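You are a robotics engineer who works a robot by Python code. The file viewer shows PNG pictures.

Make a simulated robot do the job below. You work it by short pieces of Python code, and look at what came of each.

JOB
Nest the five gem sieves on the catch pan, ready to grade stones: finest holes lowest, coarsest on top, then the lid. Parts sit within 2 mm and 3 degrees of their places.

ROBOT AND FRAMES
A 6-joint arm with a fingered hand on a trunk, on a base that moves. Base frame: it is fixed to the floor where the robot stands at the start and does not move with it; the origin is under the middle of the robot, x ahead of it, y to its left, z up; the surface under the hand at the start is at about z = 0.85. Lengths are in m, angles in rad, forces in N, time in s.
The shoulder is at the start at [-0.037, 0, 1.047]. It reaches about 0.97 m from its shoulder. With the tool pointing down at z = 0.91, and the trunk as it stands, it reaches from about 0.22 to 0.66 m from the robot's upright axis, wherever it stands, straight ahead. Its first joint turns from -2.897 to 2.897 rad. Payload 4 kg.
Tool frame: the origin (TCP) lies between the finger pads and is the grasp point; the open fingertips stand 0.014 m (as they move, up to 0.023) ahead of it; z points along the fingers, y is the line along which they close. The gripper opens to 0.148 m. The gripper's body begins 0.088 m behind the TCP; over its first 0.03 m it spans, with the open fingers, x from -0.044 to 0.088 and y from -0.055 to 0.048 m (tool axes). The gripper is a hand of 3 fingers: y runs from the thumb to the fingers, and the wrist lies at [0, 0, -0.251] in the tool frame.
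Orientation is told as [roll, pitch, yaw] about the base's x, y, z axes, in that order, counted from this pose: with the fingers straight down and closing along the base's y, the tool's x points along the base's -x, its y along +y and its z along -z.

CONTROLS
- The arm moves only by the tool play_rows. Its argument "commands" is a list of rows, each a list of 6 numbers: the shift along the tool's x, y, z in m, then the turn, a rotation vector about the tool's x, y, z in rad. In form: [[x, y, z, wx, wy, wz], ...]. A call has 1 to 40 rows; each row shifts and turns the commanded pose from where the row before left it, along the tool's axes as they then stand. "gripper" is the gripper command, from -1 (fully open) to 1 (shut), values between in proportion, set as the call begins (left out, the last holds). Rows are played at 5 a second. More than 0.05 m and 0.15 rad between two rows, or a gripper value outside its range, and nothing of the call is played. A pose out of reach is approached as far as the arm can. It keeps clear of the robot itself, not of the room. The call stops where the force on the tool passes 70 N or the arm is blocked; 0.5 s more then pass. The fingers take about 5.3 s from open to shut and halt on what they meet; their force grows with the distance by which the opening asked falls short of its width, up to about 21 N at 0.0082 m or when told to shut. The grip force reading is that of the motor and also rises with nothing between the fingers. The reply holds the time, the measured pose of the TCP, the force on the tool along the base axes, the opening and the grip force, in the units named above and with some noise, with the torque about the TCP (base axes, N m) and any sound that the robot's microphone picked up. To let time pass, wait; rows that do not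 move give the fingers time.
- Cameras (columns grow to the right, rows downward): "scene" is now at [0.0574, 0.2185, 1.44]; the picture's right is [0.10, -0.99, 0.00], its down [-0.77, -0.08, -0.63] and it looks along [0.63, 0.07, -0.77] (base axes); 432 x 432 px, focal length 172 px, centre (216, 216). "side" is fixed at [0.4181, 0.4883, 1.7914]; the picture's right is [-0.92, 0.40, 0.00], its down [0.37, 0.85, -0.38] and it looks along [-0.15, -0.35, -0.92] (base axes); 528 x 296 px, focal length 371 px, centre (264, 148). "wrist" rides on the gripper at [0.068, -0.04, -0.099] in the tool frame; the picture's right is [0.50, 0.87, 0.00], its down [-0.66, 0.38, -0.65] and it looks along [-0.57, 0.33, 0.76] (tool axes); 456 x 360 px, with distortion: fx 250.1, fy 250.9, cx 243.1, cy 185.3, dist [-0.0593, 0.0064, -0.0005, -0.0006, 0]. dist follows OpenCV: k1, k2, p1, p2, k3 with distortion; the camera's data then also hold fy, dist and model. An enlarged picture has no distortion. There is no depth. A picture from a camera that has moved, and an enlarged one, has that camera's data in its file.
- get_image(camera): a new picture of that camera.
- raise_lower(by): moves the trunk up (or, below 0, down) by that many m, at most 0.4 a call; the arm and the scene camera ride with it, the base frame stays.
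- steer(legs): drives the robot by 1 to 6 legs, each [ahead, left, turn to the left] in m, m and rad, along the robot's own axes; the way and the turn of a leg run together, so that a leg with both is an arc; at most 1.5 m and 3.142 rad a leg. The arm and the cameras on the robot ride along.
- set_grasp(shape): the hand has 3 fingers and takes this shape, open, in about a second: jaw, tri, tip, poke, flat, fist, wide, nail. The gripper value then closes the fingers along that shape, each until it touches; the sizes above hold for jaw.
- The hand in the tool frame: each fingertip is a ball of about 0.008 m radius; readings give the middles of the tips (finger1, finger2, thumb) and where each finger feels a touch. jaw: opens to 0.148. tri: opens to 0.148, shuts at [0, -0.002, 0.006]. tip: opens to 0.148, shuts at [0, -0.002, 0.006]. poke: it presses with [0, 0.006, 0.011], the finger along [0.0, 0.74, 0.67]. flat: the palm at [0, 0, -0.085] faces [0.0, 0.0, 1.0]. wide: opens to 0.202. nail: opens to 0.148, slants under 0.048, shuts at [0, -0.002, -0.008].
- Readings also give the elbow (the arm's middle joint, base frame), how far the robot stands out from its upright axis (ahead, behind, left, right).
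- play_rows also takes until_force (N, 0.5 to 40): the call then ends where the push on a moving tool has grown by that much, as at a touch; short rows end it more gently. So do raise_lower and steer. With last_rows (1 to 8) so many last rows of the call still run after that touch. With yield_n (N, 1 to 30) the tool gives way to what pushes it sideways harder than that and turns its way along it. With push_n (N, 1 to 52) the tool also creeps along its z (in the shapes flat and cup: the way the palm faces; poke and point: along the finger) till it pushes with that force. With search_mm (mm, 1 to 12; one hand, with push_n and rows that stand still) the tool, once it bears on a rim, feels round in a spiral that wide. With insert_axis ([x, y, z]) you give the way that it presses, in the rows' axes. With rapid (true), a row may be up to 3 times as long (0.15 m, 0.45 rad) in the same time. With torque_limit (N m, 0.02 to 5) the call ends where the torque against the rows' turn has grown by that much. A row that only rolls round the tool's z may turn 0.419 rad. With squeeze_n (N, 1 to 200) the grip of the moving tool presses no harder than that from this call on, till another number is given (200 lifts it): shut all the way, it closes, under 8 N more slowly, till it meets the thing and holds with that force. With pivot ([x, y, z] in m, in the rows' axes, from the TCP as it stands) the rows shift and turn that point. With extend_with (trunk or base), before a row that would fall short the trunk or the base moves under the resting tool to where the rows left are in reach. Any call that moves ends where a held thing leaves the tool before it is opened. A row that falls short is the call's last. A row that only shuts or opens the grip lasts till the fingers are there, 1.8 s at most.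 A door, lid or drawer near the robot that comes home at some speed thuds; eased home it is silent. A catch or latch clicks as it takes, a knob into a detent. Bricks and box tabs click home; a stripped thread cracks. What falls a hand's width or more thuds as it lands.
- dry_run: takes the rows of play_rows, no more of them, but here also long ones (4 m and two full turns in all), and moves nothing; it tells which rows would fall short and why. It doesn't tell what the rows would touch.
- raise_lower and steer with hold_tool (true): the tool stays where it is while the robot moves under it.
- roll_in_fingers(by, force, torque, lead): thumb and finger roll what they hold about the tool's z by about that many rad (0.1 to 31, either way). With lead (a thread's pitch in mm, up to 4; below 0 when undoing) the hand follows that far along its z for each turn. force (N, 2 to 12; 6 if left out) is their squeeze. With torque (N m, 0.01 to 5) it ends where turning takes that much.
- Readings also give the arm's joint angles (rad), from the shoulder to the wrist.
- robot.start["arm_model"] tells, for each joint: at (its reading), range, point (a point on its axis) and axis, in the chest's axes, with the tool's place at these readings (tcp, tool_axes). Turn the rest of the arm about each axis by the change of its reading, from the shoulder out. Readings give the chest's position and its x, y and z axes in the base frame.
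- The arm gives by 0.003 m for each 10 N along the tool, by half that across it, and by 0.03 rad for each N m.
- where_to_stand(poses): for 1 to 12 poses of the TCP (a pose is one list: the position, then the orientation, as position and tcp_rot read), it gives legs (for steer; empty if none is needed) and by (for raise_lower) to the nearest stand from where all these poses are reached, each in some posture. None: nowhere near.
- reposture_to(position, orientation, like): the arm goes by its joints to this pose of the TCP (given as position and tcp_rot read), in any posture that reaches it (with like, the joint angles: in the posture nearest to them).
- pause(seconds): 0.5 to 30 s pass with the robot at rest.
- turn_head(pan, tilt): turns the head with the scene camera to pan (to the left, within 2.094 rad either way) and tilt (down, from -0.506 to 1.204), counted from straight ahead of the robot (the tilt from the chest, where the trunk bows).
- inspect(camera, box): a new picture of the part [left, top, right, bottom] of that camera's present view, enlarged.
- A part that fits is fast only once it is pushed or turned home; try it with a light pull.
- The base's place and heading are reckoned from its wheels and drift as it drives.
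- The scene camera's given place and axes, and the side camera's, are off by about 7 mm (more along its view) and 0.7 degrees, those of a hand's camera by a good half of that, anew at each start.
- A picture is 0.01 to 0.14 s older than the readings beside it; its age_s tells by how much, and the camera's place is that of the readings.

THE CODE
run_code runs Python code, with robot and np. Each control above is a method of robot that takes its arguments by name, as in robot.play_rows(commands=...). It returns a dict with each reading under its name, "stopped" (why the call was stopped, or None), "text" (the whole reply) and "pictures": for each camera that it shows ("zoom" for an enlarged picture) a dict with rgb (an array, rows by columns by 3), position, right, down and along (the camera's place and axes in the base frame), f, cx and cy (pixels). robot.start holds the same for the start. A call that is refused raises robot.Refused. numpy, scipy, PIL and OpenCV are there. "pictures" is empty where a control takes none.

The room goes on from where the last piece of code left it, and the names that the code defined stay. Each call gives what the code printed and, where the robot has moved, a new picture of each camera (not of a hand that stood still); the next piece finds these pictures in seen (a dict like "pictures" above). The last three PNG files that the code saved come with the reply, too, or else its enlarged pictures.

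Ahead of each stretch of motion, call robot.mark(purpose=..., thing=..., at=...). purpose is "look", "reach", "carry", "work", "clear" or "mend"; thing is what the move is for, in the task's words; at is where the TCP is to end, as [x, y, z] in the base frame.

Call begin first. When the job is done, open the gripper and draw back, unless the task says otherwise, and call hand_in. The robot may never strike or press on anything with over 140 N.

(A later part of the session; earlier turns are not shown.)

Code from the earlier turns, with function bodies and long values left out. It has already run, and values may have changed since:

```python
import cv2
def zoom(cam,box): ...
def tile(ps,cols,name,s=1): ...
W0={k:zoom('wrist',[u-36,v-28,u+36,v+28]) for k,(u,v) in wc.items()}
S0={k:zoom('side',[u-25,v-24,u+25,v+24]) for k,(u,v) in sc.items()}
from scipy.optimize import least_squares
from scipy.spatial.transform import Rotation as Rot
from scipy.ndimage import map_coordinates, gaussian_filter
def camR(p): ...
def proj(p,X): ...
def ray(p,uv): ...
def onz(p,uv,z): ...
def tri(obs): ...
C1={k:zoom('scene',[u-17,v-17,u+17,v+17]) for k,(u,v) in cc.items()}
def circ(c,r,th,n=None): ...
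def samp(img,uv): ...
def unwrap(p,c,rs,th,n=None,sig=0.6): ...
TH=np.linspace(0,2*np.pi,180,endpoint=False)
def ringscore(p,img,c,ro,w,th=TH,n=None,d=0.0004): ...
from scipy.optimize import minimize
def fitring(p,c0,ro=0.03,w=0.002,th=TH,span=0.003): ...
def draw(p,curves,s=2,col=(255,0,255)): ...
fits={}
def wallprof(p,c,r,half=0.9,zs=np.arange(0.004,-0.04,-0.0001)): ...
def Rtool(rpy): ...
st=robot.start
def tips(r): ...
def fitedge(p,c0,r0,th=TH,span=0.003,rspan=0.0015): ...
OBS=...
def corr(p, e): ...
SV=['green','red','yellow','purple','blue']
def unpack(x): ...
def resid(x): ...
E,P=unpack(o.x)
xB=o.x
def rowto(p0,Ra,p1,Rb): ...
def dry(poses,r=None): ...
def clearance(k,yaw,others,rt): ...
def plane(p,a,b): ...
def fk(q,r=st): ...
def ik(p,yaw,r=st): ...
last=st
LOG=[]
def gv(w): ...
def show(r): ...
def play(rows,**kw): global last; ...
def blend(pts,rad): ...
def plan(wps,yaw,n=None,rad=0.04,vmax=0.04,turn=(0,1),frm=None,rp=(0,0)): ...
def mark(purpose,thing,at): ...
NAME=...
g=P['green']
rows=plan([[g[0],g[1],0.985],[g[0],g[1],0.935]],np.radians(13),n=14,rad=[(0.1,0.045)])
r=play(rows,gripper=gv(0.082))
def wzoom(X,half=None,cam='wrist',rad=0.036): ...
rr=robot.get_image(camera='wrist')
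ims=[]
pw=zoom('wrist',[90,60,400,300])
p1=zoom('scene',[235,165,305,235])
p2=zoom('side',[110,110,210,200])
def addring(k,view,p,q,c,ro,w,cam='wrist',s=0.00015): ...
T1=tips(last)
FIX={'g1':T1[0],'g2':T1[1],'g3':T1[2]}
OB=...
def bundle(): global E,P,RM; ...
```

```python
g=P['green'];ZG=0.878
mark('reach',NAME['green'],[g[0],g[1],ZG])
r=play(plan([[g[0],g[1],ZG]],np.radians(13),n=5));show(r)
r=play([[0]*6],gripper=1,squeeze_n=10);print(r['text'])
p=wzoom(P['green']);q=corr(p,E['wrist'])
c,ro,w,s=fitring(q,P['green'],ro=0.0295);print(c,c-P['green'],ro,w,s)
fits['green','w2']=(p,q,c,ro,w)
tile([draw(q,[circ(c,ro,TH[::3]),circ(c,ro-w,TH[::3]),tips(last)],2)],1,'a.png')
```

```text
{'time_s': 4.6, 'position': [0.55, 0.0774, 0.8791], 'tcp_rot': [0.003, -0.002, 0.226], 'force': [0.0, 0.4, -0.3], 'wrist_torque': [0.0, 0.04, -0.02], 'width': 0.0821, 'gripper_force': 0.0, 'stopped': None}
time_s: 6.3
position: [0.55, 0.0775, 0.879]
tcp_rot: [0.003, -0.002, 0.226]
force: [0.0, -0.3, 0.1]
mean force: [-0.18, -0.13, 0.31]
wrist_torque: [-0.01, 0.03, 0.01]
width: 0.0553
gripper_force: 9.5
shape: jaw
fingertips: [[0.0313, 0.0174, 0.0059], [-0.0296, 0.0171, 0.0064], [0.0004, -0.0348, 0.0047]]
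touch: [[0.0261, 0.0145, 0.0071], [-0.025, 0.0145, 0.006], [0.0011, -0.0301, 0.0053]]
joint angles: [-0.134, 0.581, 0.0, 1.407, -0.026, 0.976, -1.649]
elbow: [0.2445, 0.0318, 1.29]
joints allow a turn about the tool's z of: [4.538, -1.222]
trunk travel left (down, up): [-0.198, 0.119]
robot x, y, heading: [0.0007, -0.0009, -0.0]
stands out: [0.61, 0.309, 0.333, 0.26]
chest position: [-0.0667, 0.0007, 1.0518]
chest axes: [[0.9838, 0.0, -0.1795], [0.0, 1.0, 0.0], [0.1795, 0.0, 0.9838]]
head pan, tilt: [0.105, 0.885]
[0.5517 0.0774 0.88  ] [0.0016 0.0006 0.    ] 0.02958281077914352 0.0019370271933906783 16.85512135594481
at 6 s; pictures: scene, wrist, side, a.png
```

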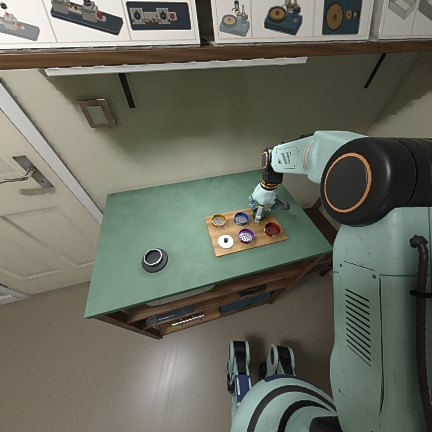

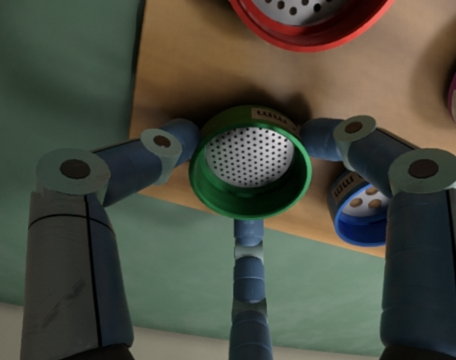

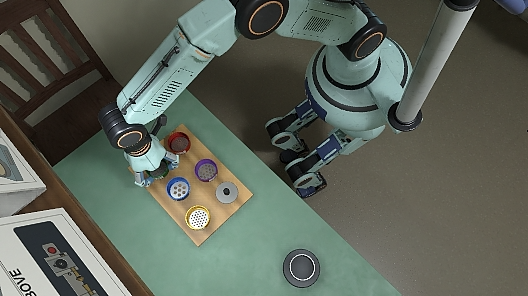

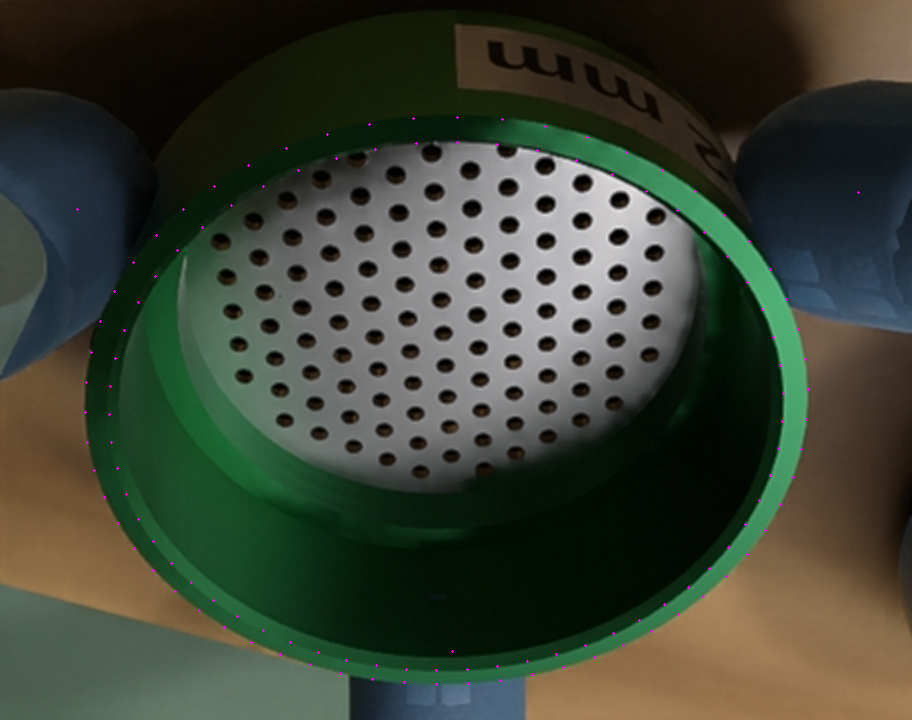

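```python
def mcirc(c,n,r,dz,th):
    return np.array(c)+Rot.from_rotvec([n[0],n[1],0]).apply(np.c_[r*np.cos(th),r*np.sin(th),np.full(len(th),dz)])
def visible(q,c,n,r,dz,kind,th):
    Ri=Rot.from_rotvec([n[0],n[1],0]).inv();C=Ri.apply(q['position']-c);X=np.c_[r*np.cos(th),r*np.sin(th),np.full(len(th),dz)]
    v=C-X;face=(v[:,0]*np.cos(th)+v[:,1]*np.sin(th))/np.linalg.norm(v,axis=1)
    if kind=='top': return np.ones(len(th),bool)
    if kind=='out': return face>0.12
    Y=X+v*(-dz/v[:,2])[:,None]
    return (np.hypot(Y[:,0],Y[:,1])<0.026)&(face<-0.05)
def edges(q,img,c,n,r,dz,kind,win,th=TH,mask=None):
    th=th[visible(q,c,n,r,dz,kind,th)]
    uv=proj(q,mcirc(c,n,r,dz,th));t=proj(q,mcirc(c,n,r,dz,th+1e-3))-uv;t/=np.linalg.norm(t,axis=1)[:,None];N=np.c_[t[:,1],-t[:,0]]
    ds=np.arange(-win,win+0.01,0.25)
    G=np.stack([np.linalg.norm(samp(img,uv+N*(d+0.6))-samp(img,uv+N*(d-0.6)),axis=1) for d in ds],1)
    j=G.argmax(1);H,Wd=img.shape[:2]
    ok=(j>0)&(j<len(ds)-1)&(G.max(1)>4)&(uv[:,0]>3)&(uv[:,0]<Wd-3)&(uv[:,1]>3)&(uv[:,1]<H-3)
    if mask is not None: ok&=mask(uv)
    return th[ok],(uv+N*ds[j][:,None])[ok],N[ok]
MODEL=[[0.0295,0,'top'],[0.0276,0,'top'],[0.0295,-0.018,'out'],[0.024,-0.022,'in']]
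def fitmodel(q,c0,n0=(0,0),model=None,free='pose',wins=(7,4,2.5,2),mask=None):
    model=[list(m) for m in (model or MODEL)];img=gaussian_filter(q['rgb'].astype(float),(0.8,0.8,0))
    c=np.array(c0,float);n=np.array(n0,float)
    for win in wins:
        ed=[edges(q,img,c,n,*m,win,mask=mask) for m in model]
        def un(x):
            if free=='pose': return x[:3],x[3:5],model
            if free=='xyz': return x[:3],n,model
            if free=='xy': return np.r_[x[:2],c[2]],n,model
            return np.r_[x[:2],c[2]],n,[[x[2],0,'top'],[x[3],0,'top'],[x[2],x[4],'out'],[x[5],x[6],'in']]
        def res(x):
            c_,n_,m_=un(x)
            return np.concatenate([((proj(q,mcirc(c_,n_,m[0],m[1],e[0]))-e[1])*e[2]).sum(1) for m,e in zip(m_,ed) if len(e[0])])
        x0={'pose':np.r_[c,n],'xyz':c,'xy':c[:2]}.get(free)
        if x0 is None: x0=np.r_[c[:2],model[0][0],model[1][0],model[2][1],model[3][0],model[3][1]]
        o=least_squares(res,x0,loss='cauchy',f_scale=max(0.4,win/5),x_scale=0.001);c,n,model=un(o.x)
    fitmodel.curves=[mcirc(c,n,m[0],m[1],e[0][::2]) for m,e in zip(model,ed) if len(e[0])]
    return np.array(c),np.array(n),model,(round(float(np.median(np.abs(o.fun))),2),len(o.fun))
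p,q,c,ro,w=fits['green','w1'];q=corr(p,E['wrist'])
c,n,m,s=fitmodel(q,P['green'],free='shape',wins=(9,6,4,2.5,2));print(c,n,m,s);MODEL=m
im1=draw(q,fitmodel.curves,1.7)
print(fitmodel(q,c))
p,q,c,ro,w=fits['green','w2']
c,n,m,s=fitmodel(q,c,wins=(14,9,6,4,2.5,2));print(c,np.degrees(n),s)
im2=draw(q,fitmodel.curves,1.7);tile([im1,im2],2,'a.png')
for k in ['red','blue']:
    p=wzoom(P[k]);q=corr(p,E['wrist'])
    c,n,m,s=fitmodel(q,P[k],free='xyz',wins=(12,8,4,2.5,2));print(k,c,c-P[k],s)
    fits[k,'w2']=(p,q,c,m[0][0],m[0][0]-m[1][0]);ims.append(draw(q,fitmodel.curves,1.5))
tile(ims[-2:],2,'b.png')
```

```text
[0.5498 0.0765 0.88  ] [0. 0.] [[np.float64(0.02944788592634214), 0, 'top'], [np.float64(0.027558984430152516), 0, 'top'], [np.float64(0.02944788592634214), np.float64(-0.018033364185147182), 'out'], [np.float64(0.02394580394091297), np.float64(-0.021620052138517264), 'in']] (0.2, 458)
(array([0.5499, 0.0765, 0.88  ]), array([0.0014, 0.0014]), [[np.float64(0.02944788592634214), 0, 'top'], [np.float64(0.027558984430152516), 0, 'top'], [np.float64(0.02944788592634214), np.float64(-0.018033364185147182), 'out'], [np.float64(0.02394580394091297), np.float64(-0.021620052138517264), 'in']], (0.23, 458))
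[0.5524 0.0785 0.8796] [-1.3044  0.3368] (0.35, 326)
red [0.4765 0.0351 0.8718] [ 0.0009  0.0028 -0.0083] (0.48, 129)
blue [0.5185 0.1531 0.8796] [ 0.0009  0.0002 -0.0004] (0.24, 241)
at 6 s; pictures: a.png, b.png
```

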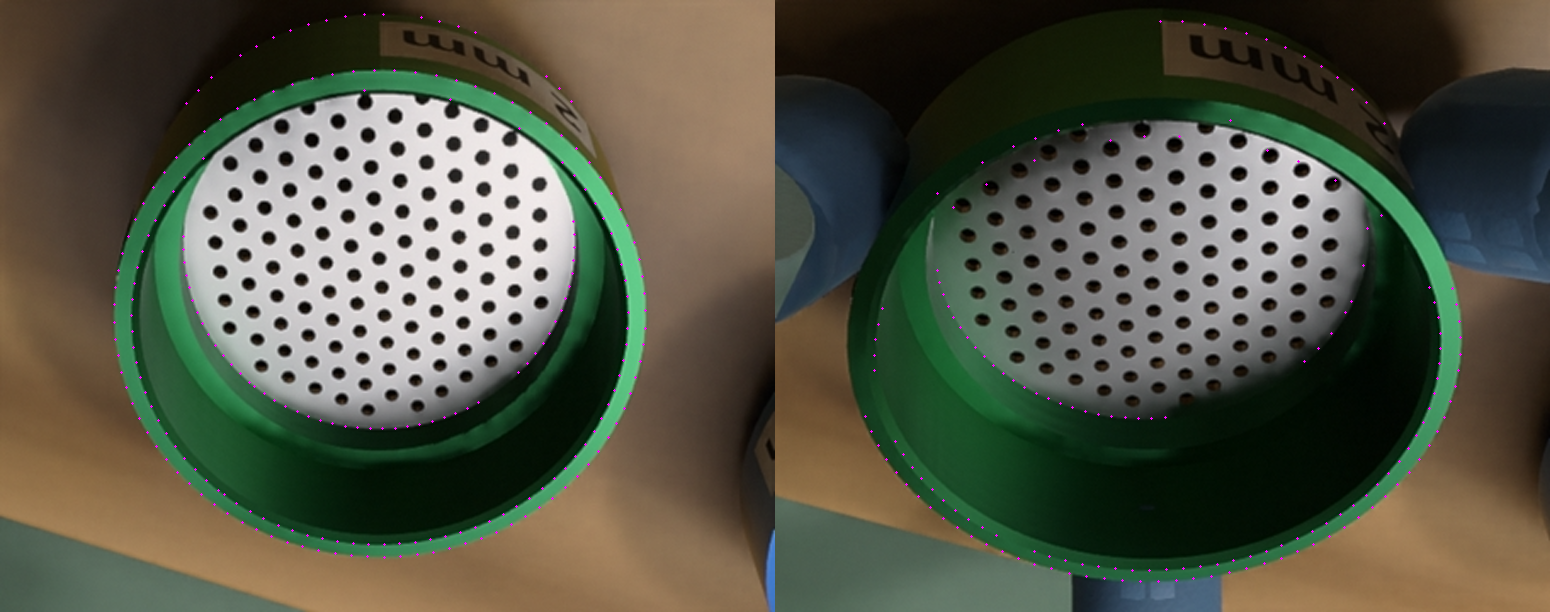

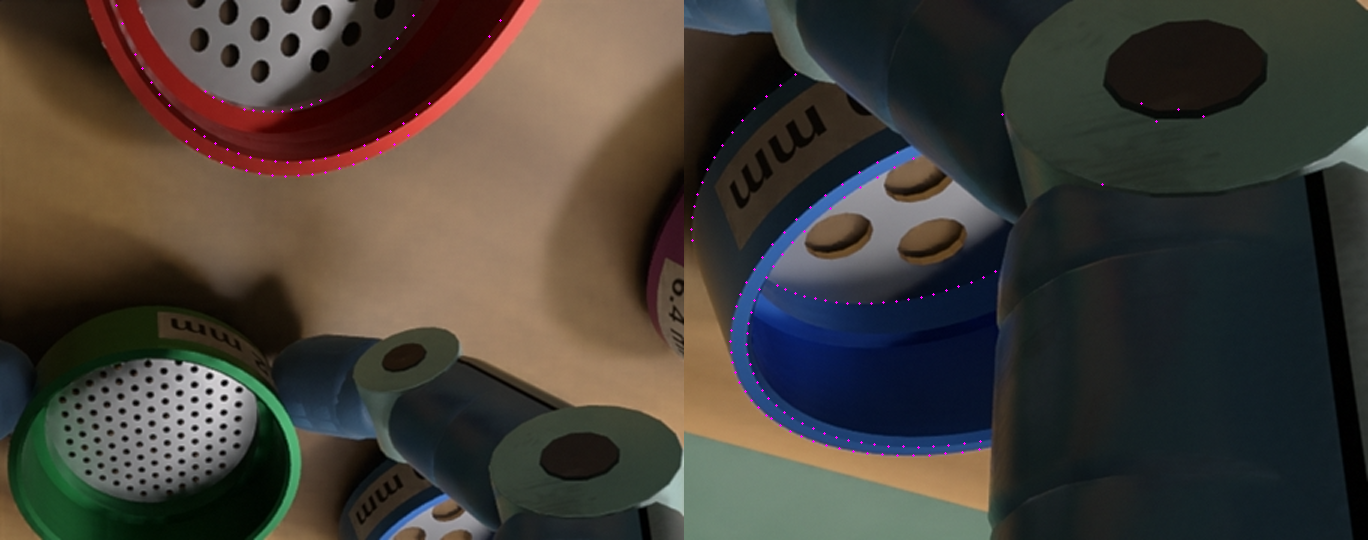

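```python
MODEL=[[0.0295,0,'top'],[0.0276,0,'top'],[0.0295,-0.018,'out'],[0.024,-0.0216,'in']]
def gam(q): 
    q=dict(q);q['rgb']=np.clip(255*((q['rgb'].astype(float)+4)/259)**0.5,0,255).astype(np.uint8);return q
def fitscore(q,c0,n0=(0,0),model=None,free='pose',starts=10,spread=0.0015,mask=None,seed=0):
    model=model or MODEL;q=gam(q);rng=np.random.default_rng(seed);c0=np.array(c0,float);n0=np.array(n0,float)
    L=[];Ns=[]
    for r,dz,kind in model:
        th=TH[visible(q,c0,n0,r,dz,kind,TH)]
        uv=proj(q,mcirc(c0,n0,r,dz,th));t=proj(q,mcirc(c0,n0,r,dz,th+1e-3))-uv;t/=np.linalg.norm(t,axis=1)[:,None]
        H,Wd=q['rgb'].shape[:2];ok=(uv[:,0]>3)&(uv[:,0]<Wd-3)&(uv[:,1]>3)&(uv[:,1]<H-3)
        if mask is not None: ok&=mask(uv)
        L.append(mcirc([0,0,0],(0,0),r,dz,th)[ok]);Ns.append(np.c_[t[:,1],-t[:,0]][ok])
    L=np.vstack(L);N=np.vstack(Ns);Rm=camR(q)
    def un(x):
        if free=='pose': return c0+x[:3]/1e3,n0+x[3:5]/30
        if free=='xyz': return c0+x[:3]/1e3,n0
        return c0+np.r_[x[:2],0]/1e3,n0
    def mk(sig):
        im=gaussian_filter(q['rgb'].astype(np.float32),(sig,sig,0));gx=np.gradient(im,axis=1)*sig;gy=np.gradient(im,axis=0)*sig
        def f(x):
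            c,n=un(x);d=(c+Rot.from_rotvec([n[0],n[1],0]).apply(L)-q['position'])@Rm.T
            u=(q['f']*d[:,0]/d[:,2]+q['cx']-.5).astype(np.float32)[None];v=(q['f']*d[:,1]/d[:,2]+q['cy']-.5).astype(np.float32)[None]
            a=cv2.remap(gx,u,v,cv2.INTER_LINEAR)[0];b=cv2.remap(gy,u,v,cv2.INTER_LINEAR)[0]
            gn=np.linalg.norm(a*N[:,:1]+b*N[:,1:],axis=1);gt=np.linalg.norm(a*N[:,1:]-b*N[:,:1],axis=1)
            return -np.mean(np.log1p(np.maximum(gn-1.5*gt,0)/3))
        return f
    fs=[mk(2.0),mk(1.0)];k={'pose':5,'xyz':3,'xy':2}[free];out=[]
    cand=[np.zeros(k)]+[rng.normal(size=k)*spread*1e3*np.array([1,1,1,.5,.5])[:k] for _ in range(600)]
    cand.sort(key=fs[0])
    for x in cand[:starts]:
        for f,stp in zip(fs,(0.4,0.15)):
            o=minimize(f,x,method='Nelder-Mead',options=dict(initial_simplex=np.vstack([x,x+stp*np.eye(k)]),xatol=0.01,fatol=1e-4));x=o.x
        out.append((o.fun,x))
    out.sort(key=lambda a:a[0]);c,n=un(out[0][1])
    fitscore.curves=[c+Rot.from_rotvec([n[0],n[1],0]).apply(L[::2])]
    return c,n,[round(-a[0],3) for a in out[:4]]
p,q,c,ro,w=fits['green','w2']
c,n,s=fitscore(q,c);print(c,np.degrees(n),s)
tile([draw(gam(q),fitscore.curves,2.2)],1,'a.png')
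Rt=Rtool(last['tcp_rot']);print('in tool',Rt.T@(c-last['position']))
held=Rt.T@(c-last['position'])
```

```text
[0.5516 0.0771 0.8802] [0.4284 0.0239] [np.float64(1.739), np.float64(1.739), np.float64(1.739), np.float64(1.739)]
in tool [-0.0015 -0.0007 -0.0012]
at 6 s; pictures: a.png
```

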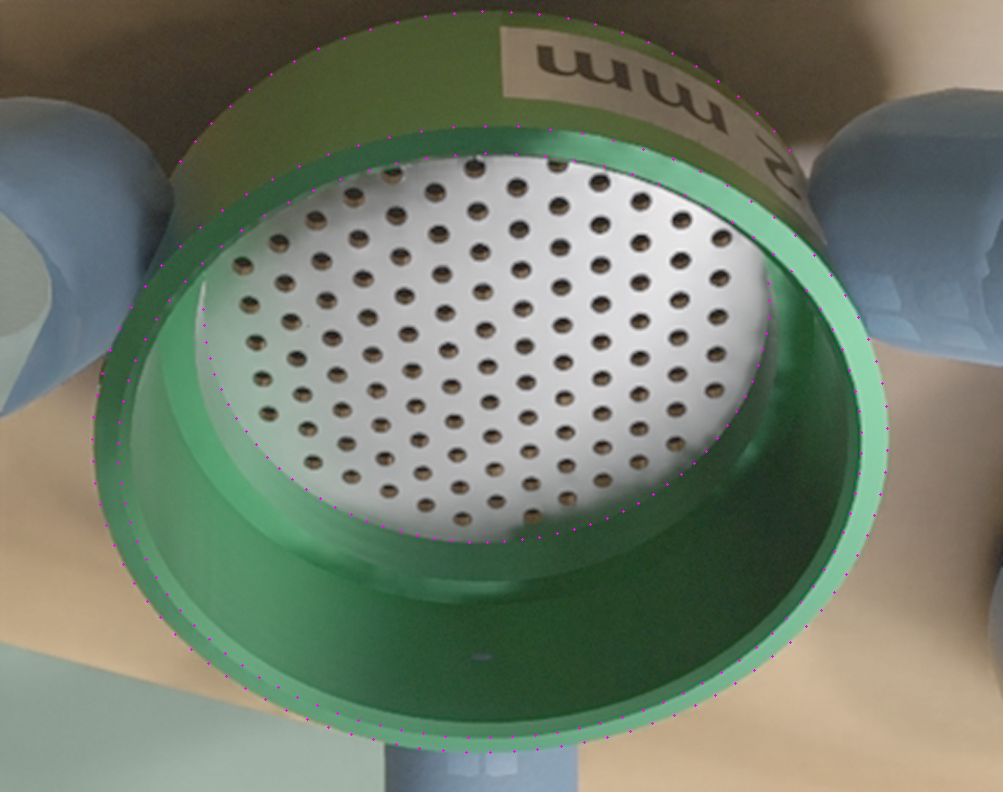

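```python
YP=np.radians(13);pn=P['pan'];p0=np.array(last['position'])
mark('carry',NAME['green'],[pn[0],pn[1],pn[2]+0.017])
rows=plan([[p0[0],p0[1],0.955],[pn[0]-0.001,pn[1],0.955],[pn[0]-0.001,pn[1],0.925]],YP,rad=[(0.045,0.08),(0.1,0.025)])
r=play(rows);print(len(rows),r['text'])
```

```text
20 time_s: 10.8
position: [0.3087, 0.451, 0.9232]
tcp_rot: [-0.004, 0.0, 0.231]
force: [0.0, -0.6, 0.0]
wrist_torque: [0.01, -0.04, 0.0]
width: 0.0549
gripper_force: 10.7
shape: jaw
fingertips: [[0.0313, 0.0174, 0.0059], [-0.0296, 0.0171, 0.0064], [0.0004, -0.0348, 0.0047]]
touch: [[0.0256, 0.0143, 0.0049], [-0.0239, 0.0142, 0.0064], [0.0009, -0.03, 0.0054]]
joint angles: [-0.96, 0.538, 0.0, 1.478, -0.176, 1.031, -0.757]
elbow: [0.1462, 0.1844, 1.3223]
joints allow a turn about the tool's z of: [3.665, -2.269]
trunk travel left (down, up): [-0.198, 0.119]
robot x, y, heading: [0.0007, -0.0009, -0.0]
stands out: [0.367, 0.309, 0.51, 0.26]
chest position: [-0.0668, 0.0007, 1.0518]
chest axes: [[0.9838, 0.0, -0.1795], [0.0, 1.0, 0.0], [0.1795, 0.0, 0.9838]]
head pan, tilt: [0.105, 0.885]
at 11 s; pictures: scene, wrist, side
```

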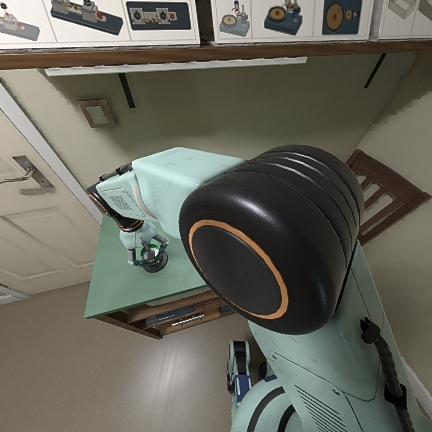

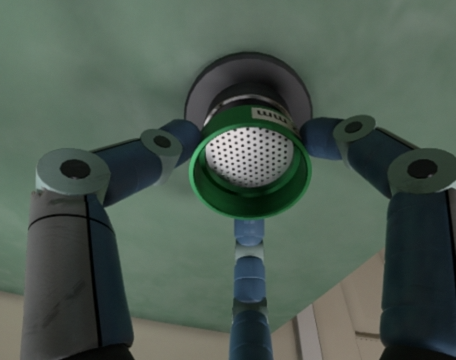

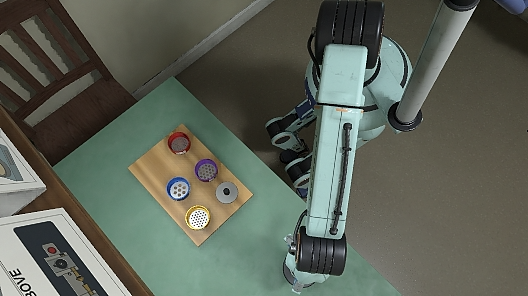

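```python
def heldfit(prev):
    Rt=Rtool(last['tcp_rot']);c0=last['position']+Rt@prev
    p=wzoom(c0-[0,0,0.002],rad=0.039);q=corr(p,E['wrist']);c,n,s=fitscore(q,c0)
    h=Rt.T@(c-last['position']);print('held',c,'tilt',np.degrees(n),s[0],'in tool',h)
    return c,n,h,draw(gam(q),fitscore.curves,1.6)
ch,nh,held,imh=heldfit(held)
pz=zoom('wrist',[178,42,322,156]);qz=corr(pz,E['wrist'])
pc_=zoom('scene',[130,232,176,278]);qc=corr(pc_,E['scene'])
tile([draw(gam(qz),[circ(P['pan'],0.0295,TH[::2]),circ(P['pan'],0.0276,TH[::2])],3)],1,'a.png')
tile([imh,draw(gam(qc),[circ(P['pan'],0.0295,TH[::2]),circ(ch,0.0295,TH[::2])],1.8)],2,'b.png')
# pan foot shape from the first pictures
for cam,p in (('side',S0['pan']),('scene',C1['pan'])):
    q=gam(corr(p,E[cam]));img=gaussian_filter(q['rgb'].astype(float),(.7,.7,0));c=onz(q,proj(p,fits['pan',cam][1]),P['pan'][2])[0]
    out=[]
    for dz in np.arange(-0.036,-0.018,0.0002):
        for r_ in np.arange(0.038,0.048,0.0001):
            a=samp(img,proj(q,circ(c+[0,0,dz],r_-.0003,TH[::2])));b=samp(img,proj(q,circ(c+[0,0,dz],r_+.0003,TH[::2])))
            out.append((np.mean(np.sign((a-b).sum(1))*np.log1p(np.linalg.norm(a-b,axis=1))),dz,r_))
    out.sort();print(cam,np.array(out[:2]),np.array(out[-2:]))
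```

```text
held [0.308  0.4517 0.9248] tilt [-0.3122 -0.25  ] 1.935 in tool [ 0.0005  0.0008 -0.0016]
side [[-3.8686 -0.0262  0.0451]
 [-3.8681 -0.026   0.0451]] [[ 4.0445 -0.0222  0.0429]
 [ 4.0456 -0.022   0.0429]]
scene [[-2.2302 -0.0292  0.0477]
 [-2.2289 -0.029   0.0476]] [[ 3.1287 -0.022   0.0429]
 [ 3.19   -0.0218  0.0429]]
at 11 s; pictures: a.png, b.png
```

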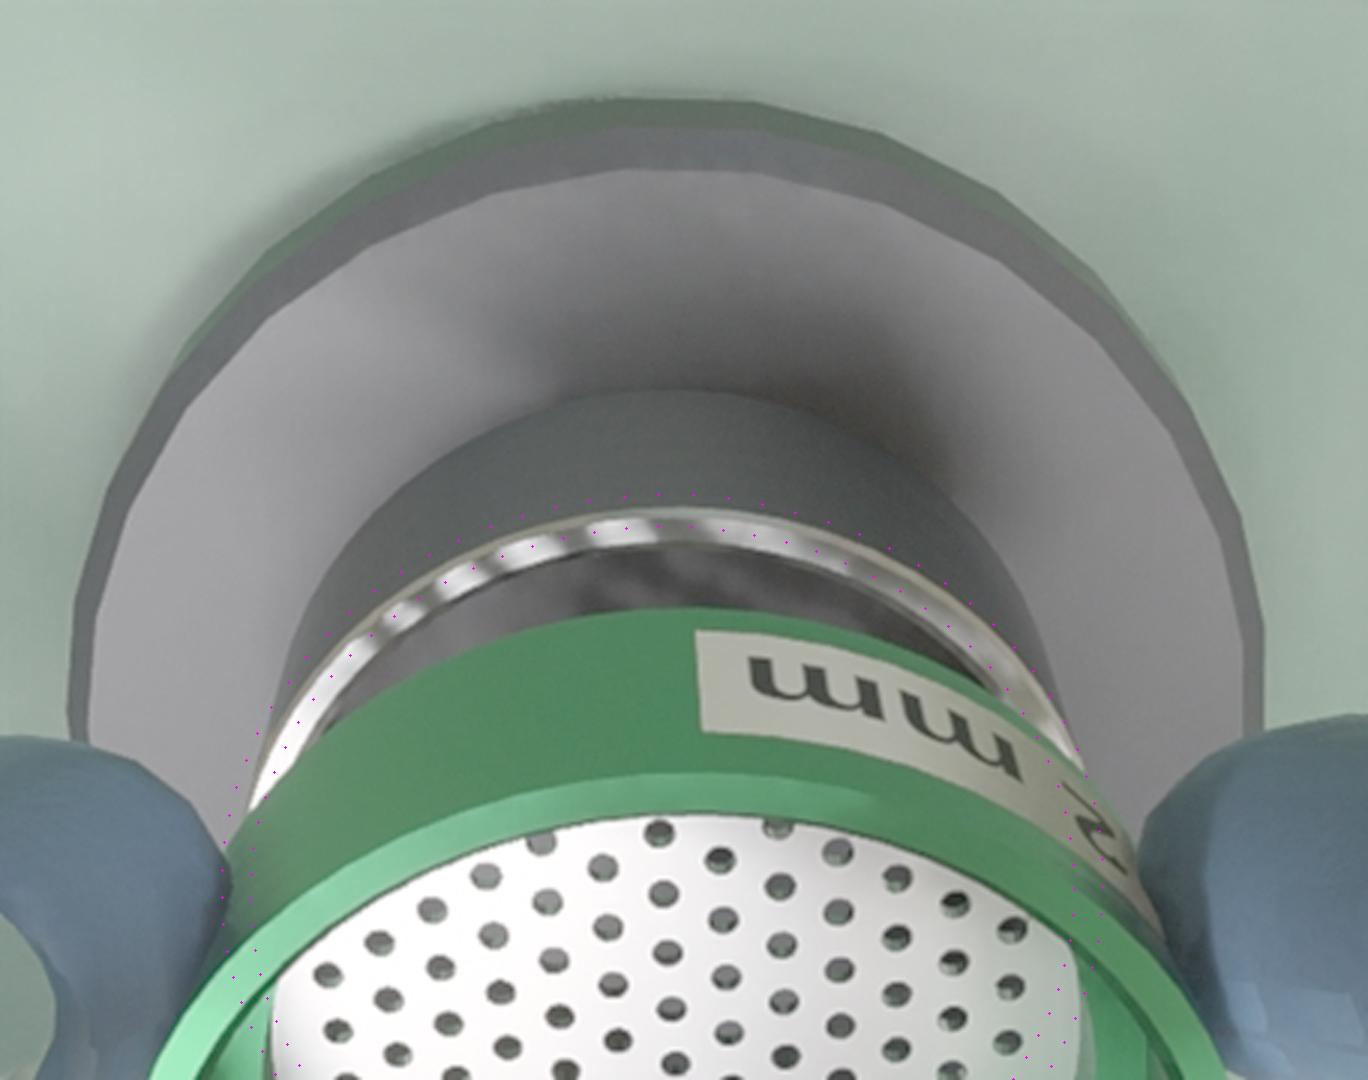

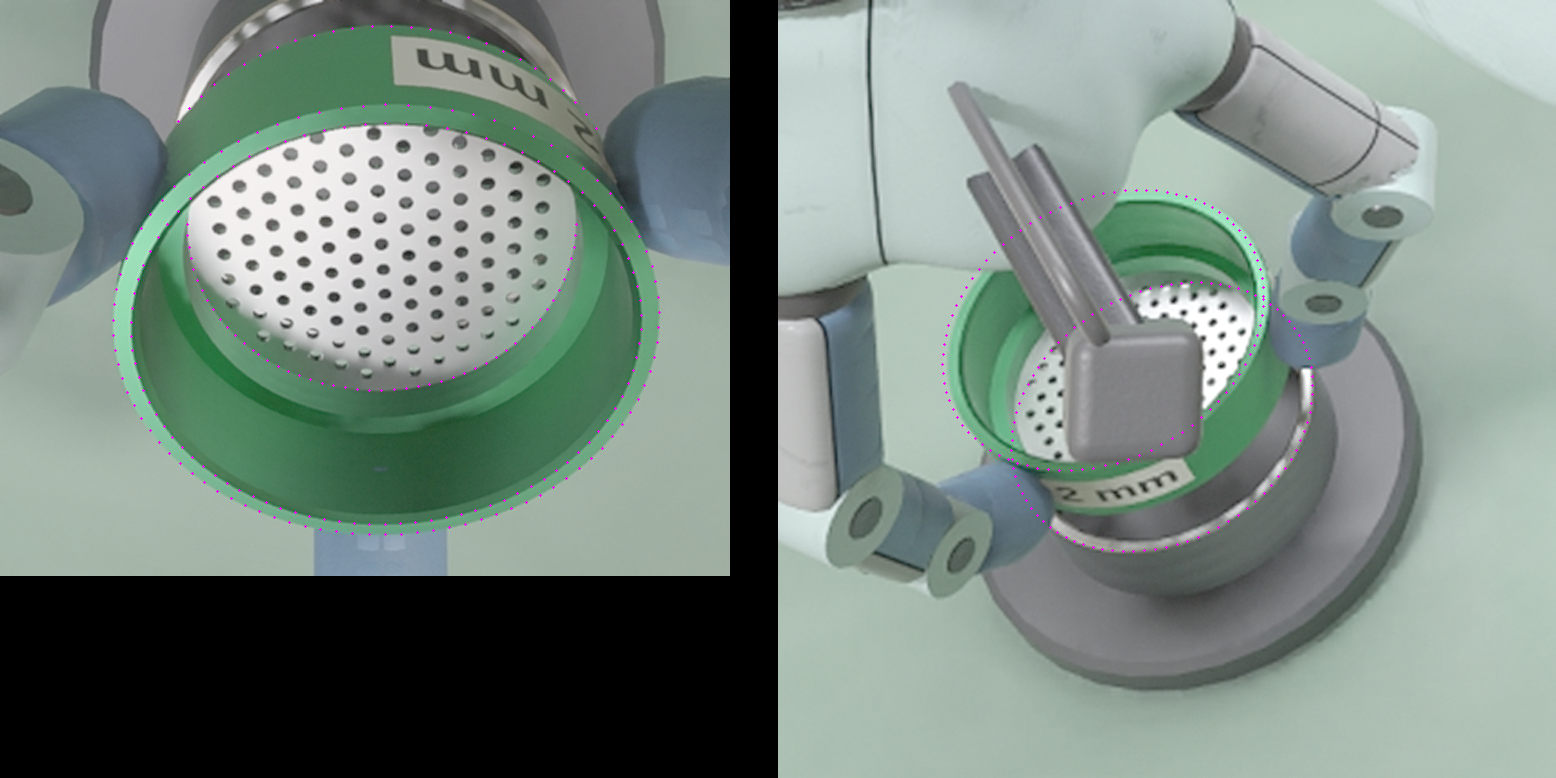

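```python
for nm,p,r_ in (('0',W0['red'],st),('w1',fits['green','w1'][0],LOG[0]),('w2',fits['green','w2'][0],LOG[2]),('w3',pz,LOG[3])):
    Rt=Rtool(r_['tcp_rot']);print(nm,Rt.T@(p['position']-r_['position']),Rt.T@p['along'],Rt.T@p['right'],'fk',fk(r_['joint angles'],r_)[0][-1]-r_['position'])
print('held in cam',camR(qz)@(ch-qz['position']),camR(fits['green','w2'][1])@(np.array([0.5516,0.0771,0.8802])-fits['green','w2'][1]['position']))
def occl(q,ch,nh,extra=0.0012,top=0.0,h=0.018):
    m=np.zeros(q['rgb'].shape[:2],np.uint8)
    X=np.vstack([mcirc(ch,nh,0.0295+extra,top,TH),mcirc(ch,nh,0.0295+extra,-h,TH),mcirc(ch,nh,0.0265+extra,-h-0.006,TH)])
    cv2.fillConvexPoly(m,cv2.convexHull(proj(q,X).astype(np.int32)),1)
    for t in tips(last):
        u,v=proj(q,t)[0];cv2.circle(m,(int(u),int(v)),int(0.011*q['f']/(camR(q)[2]@(t-q['position']))),1,-1)
    H,Wd=m.shape
    return lambda uv:m[np.clip(uv[:,1].astype(int),0,H-1),np.clip(uv[:,0].astype(int),0,Wd-1)]==0
PANM=[[0.0295,-0.0004,'top'],[0.0276,0,'top'],[0.0295,-0.022,'out'],[0.0429,-0.022,'top']]
for fr in ('xy','xyz','pose'):
    c,n,s=fitscore(qz,P['pan'],model=PANM,free=fr,mask=occl(qz,ch,nh));print(fr,c,np.degrees(n),s[0],'offset',c-ch)
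    if fr=='xyz': cpan=c;tile([draw(gam(qz),fitscore.curves,3)],1,'a.png')
a,_,s=fitscore(qc,ch,free='xy');b,_,s2=fitscore(qc,cpan,model=PANM,free='xy',mask=occl(qc,a,nh));print('scene',a,b,b-a,s,s2)
```

```text
0 [ 0.0688 -0.0411 -0.1009] [-0.5665  0.3296  0.7552] [ 0.5015  0.8651 -0.0014] fk [-0.0009  0.0002  0.0005]
w1 [ 0.0692 -0.0401 -0.101 ] [-0.5652  0.3268  0.7575] [ 0.5001  0.866  -0.0005] fk [-0.0005  0.0019  0.0005]
w2 [ 0.0674 -0.0406 -0.1002] [-0.5663  0.3258  0.7571] [0.4993 0.8664 0.0007] fk [ 0.0004 -0.0003 -0.0006]
w3 [ 0.0694 -0.0394 -0.1006] [-0.5671  0.3259  0.7565] [0.4997 0.8662 0.0014] fk [-0.0002  0.0015  0.0001]
held in cam [ 0.0035 -0.003   0.121 ] [ 0.0032 -0.0029  0.1208]
xy [0.3113 0.4543 0.8825] [0. 0.] 1.866 offset [ 0.0032  0.0026 -0.0423]
xyz [0.3114 0.4544 0.8818] [0. 0.] 1.888 offset [ 0.0034  0.0027 -0.043 ]
pose [0.3113 0.4544 0.8821] [-0.0389 -0.2843] 1.899 offset [ 0.0033  0.0027 -0.0427]
scene [0.3079 0.4508 0.9248] [0.3113 0.4535 0.8818] [ 0.0034  0.0027 -0.043 ] [np.float64(1.488), np.float64(1.488), np.float64(1.488), np.float64(1.488)] [np.float64(1.748), np.float64(1.748), np.float64(1.748), np.float64(1.748)]
at 11 s; pictures: a.png
```

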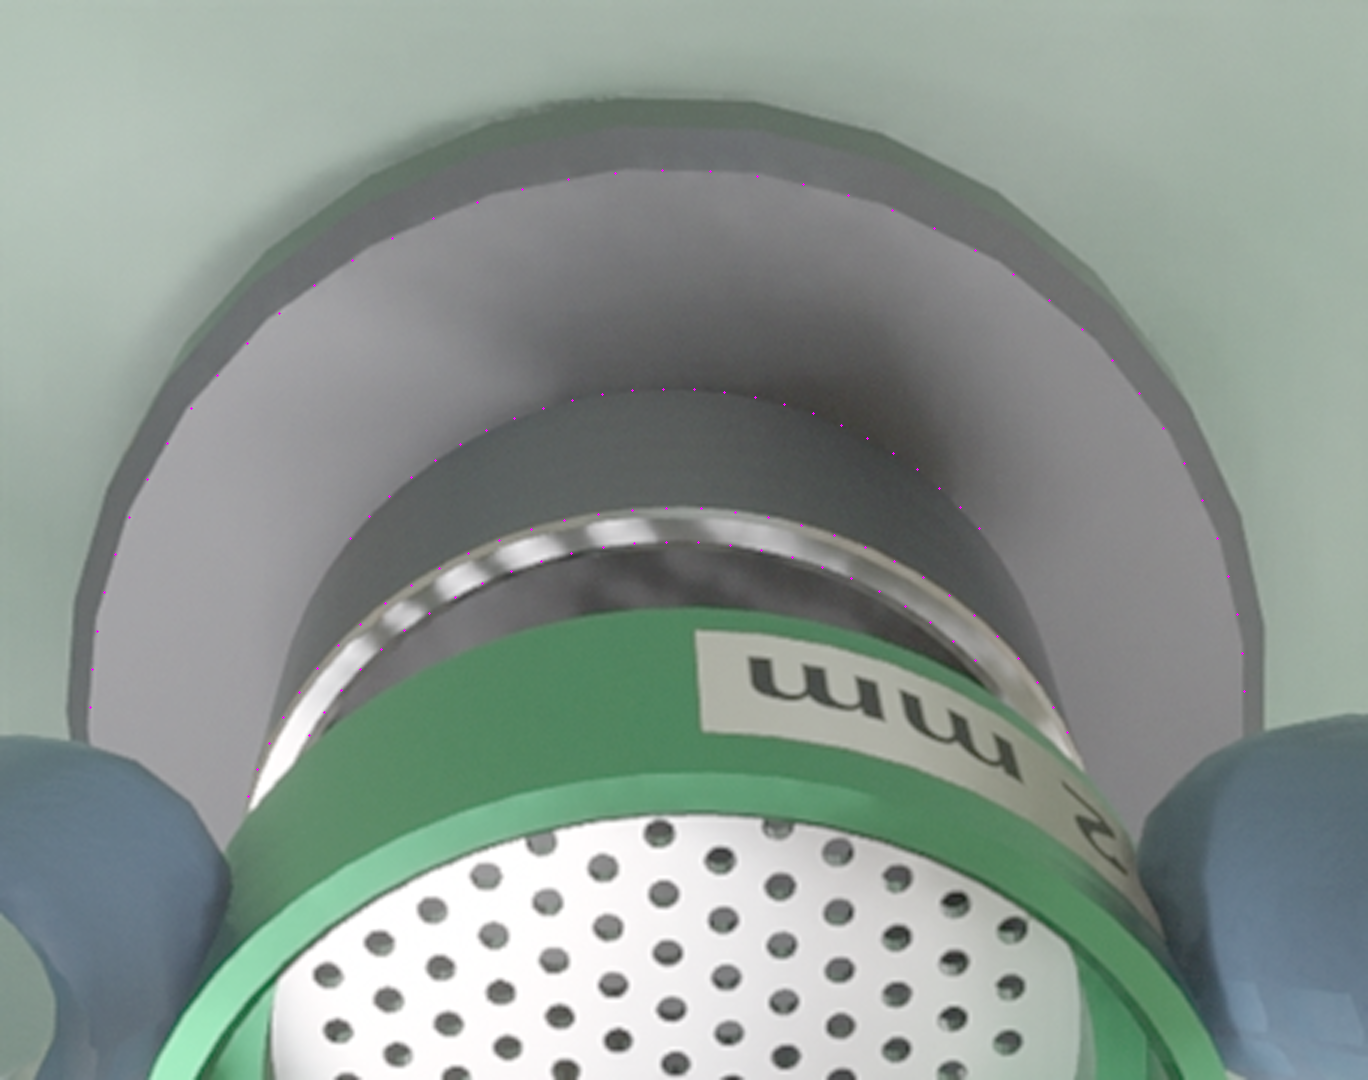

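```python
def rel(ds,rot=None):
    Rt=Rtool(last['tcp_rot']);rows=[]
    for i,d in enumerate(ds):
        w=Rt.T@np.array(rot[i]) if rot is not None and i<len(rot) else np.zeros(3)
        rows.append(list(Rt.T@np.array(d))+list(w));Rt=Rt@Rot.from_rotvec(w).as_matrix()
    return rows
d=np.array([0.0034,0.0027,-0.016])
r=play(rel([d*0.3,d*0.45,d*0.25],rot=[[0.004,0,0]]));show(r)
ch,nh,held,imh=heldfit(held)
pz=zoom('wrist',[170,48,330,174]);qz=corr(pz,E['wrist'])
c,n,s=fitscore(qz,cpan,model=PANM,free='xyz',mask=occl(qz,ch,nh));print(c,s[0],'offset',c-ch);cp2=c
im=draw(gam(qz),fitscore.curves,1.8)
qc=corr(zoom('scene',[130,232,176,278]),E['scene'])
a,_,s=fitscore(qc,ch,free='xy');b,_,s2=fitscore(qc,c,model=PANM,free='xy',mask=occl(qc,a,nh));print('scene',a,b,b-a)
tile([im,draw(gam(qc),fitscore.curves,1.5)],2,'a.png')
```

```text
{'time_s': 11.9, 'position': [0.3131, 0.4549, 0.9074], 'tcp_rot': [-0.004, 0.0, 0.231], 'force': [0.9, 0.3, -0.5], 'wrist_torque': [-0.01, 0.0, 0.01], 'width': 0.0549, 'gripper_force': 9.9, 'stopped': None}
held [0.312  0.4534 0.9072] tilt [-0.47   -0.1948] 1.901 in tool [ 0.0014 -0.0012  0.0002]
[0.3118 0.4529 0.8803] 1.64 offset [-0.0002 -0.0005 -0.0269]
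scene [0.3121 0.4545 0.9072] [0.3117 0.4538 0.8803] [-0.0004 -0.0008 -0.0269]
at 12 s; pictures: scene, wrist, side, a.png
```

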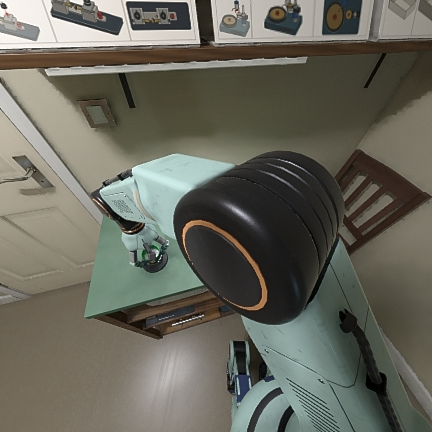

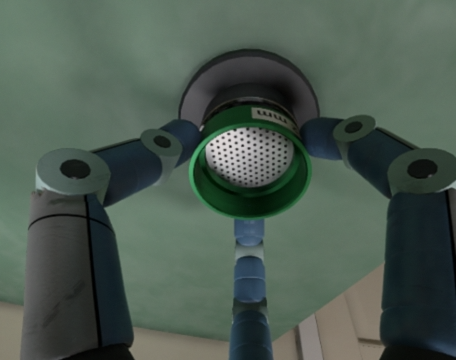

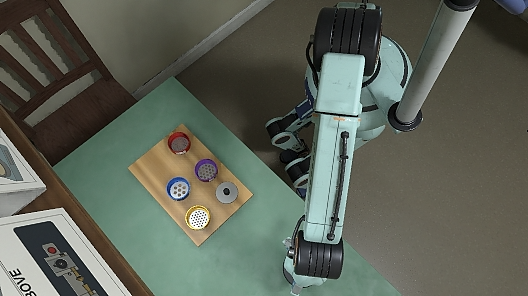

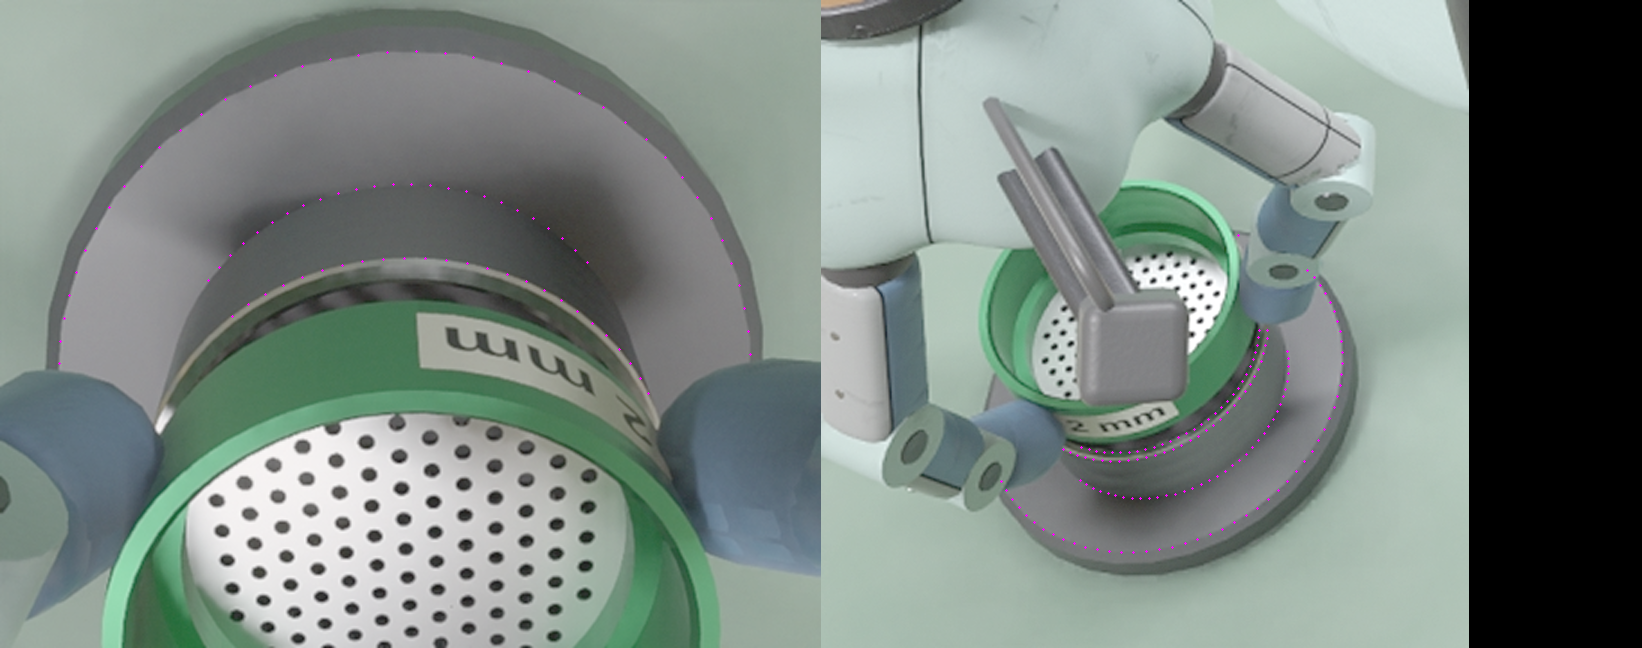

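```python
r=play(rel([[-0.0002,-0.0005,-0.002],[0,0,-0.002],[0,0,-0.002],[0,0,-0.002],[0,0,-0.0012],[0,0,-0.0008]]),until_force=5);print(r['text'])
ch,nh,held,imh=heldfit(held)
pz=zoom('wrist',[170,44,330,170]);qz=corr(pz,E['wrist'])
c,n,s=fitscore(qz,cpan,model=PANM,free='xyz',mask=occl(qz,ch,nh));print(c,s[0],'offset',c-ch)
im=draw(gam(qz),fitscore.curves,1.8)
qc=corr(zoom('scene',[130,232,176,278]),E['scene'])
tile([im,draw(gam(qc),[],1.5)],2,'a.png')
```

```text
time_s: 13.3
position: [0.3128, 0.4559, 0.8988]
tcp_rot: [-0.004, 0.0, 0.231]
force: [-0.6, 0.8, 0.9]
wrist_torque: [0.06, 0.04, -0.01]
width: 0.0549
gripper_force: 9.9
shape: jaw
fingertips: [[0.0305, 0.0168, 0.0065], [-0.0296, 0.0171, 0.0064], [0.0004, -0.0348, 0.0047]]
touch: [[0.0257, 0.0151, 0.006], [-0.0235, 0.014, 0.0057], [0.0006, -0.0295, 0.005]]
joint angles: [-0.949, 0.579, 0.0, 1.48, -0.18, 0.986, -0.759]
elbow: [0.1506, 0.1951, 1.3116]
joints allow a turn about the tool's z of: [3.665, -2.269]
trunk travel left (down, up): [-0.198, 0.119]
robot x, y, heading: [0.0007, -0.0009, -0.0]
stands out: [0.371, 0.309, 0.513, 0.26]
chest position: [-0.0668, 0.0007, 1.0518]
chest axes: [[0.9838, 0.0, -0.1794], [0.0, 1.0, 0.0], [0.1794, 0.0, 0.9838]]
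head pan, tilt: [0.105, 0.885]
held [0.3128 0.4533 0.8993] tilt [-0.1095  0.0737] 1.941 in tool [ 0.0006 -0.0025 -0.0005]
[0.3123 0.4534 0.8816] 1.336 offset [-0.0005  0.0001 -0.0177]
at 13 s; pictures: scene, wrist, side, a.png
```

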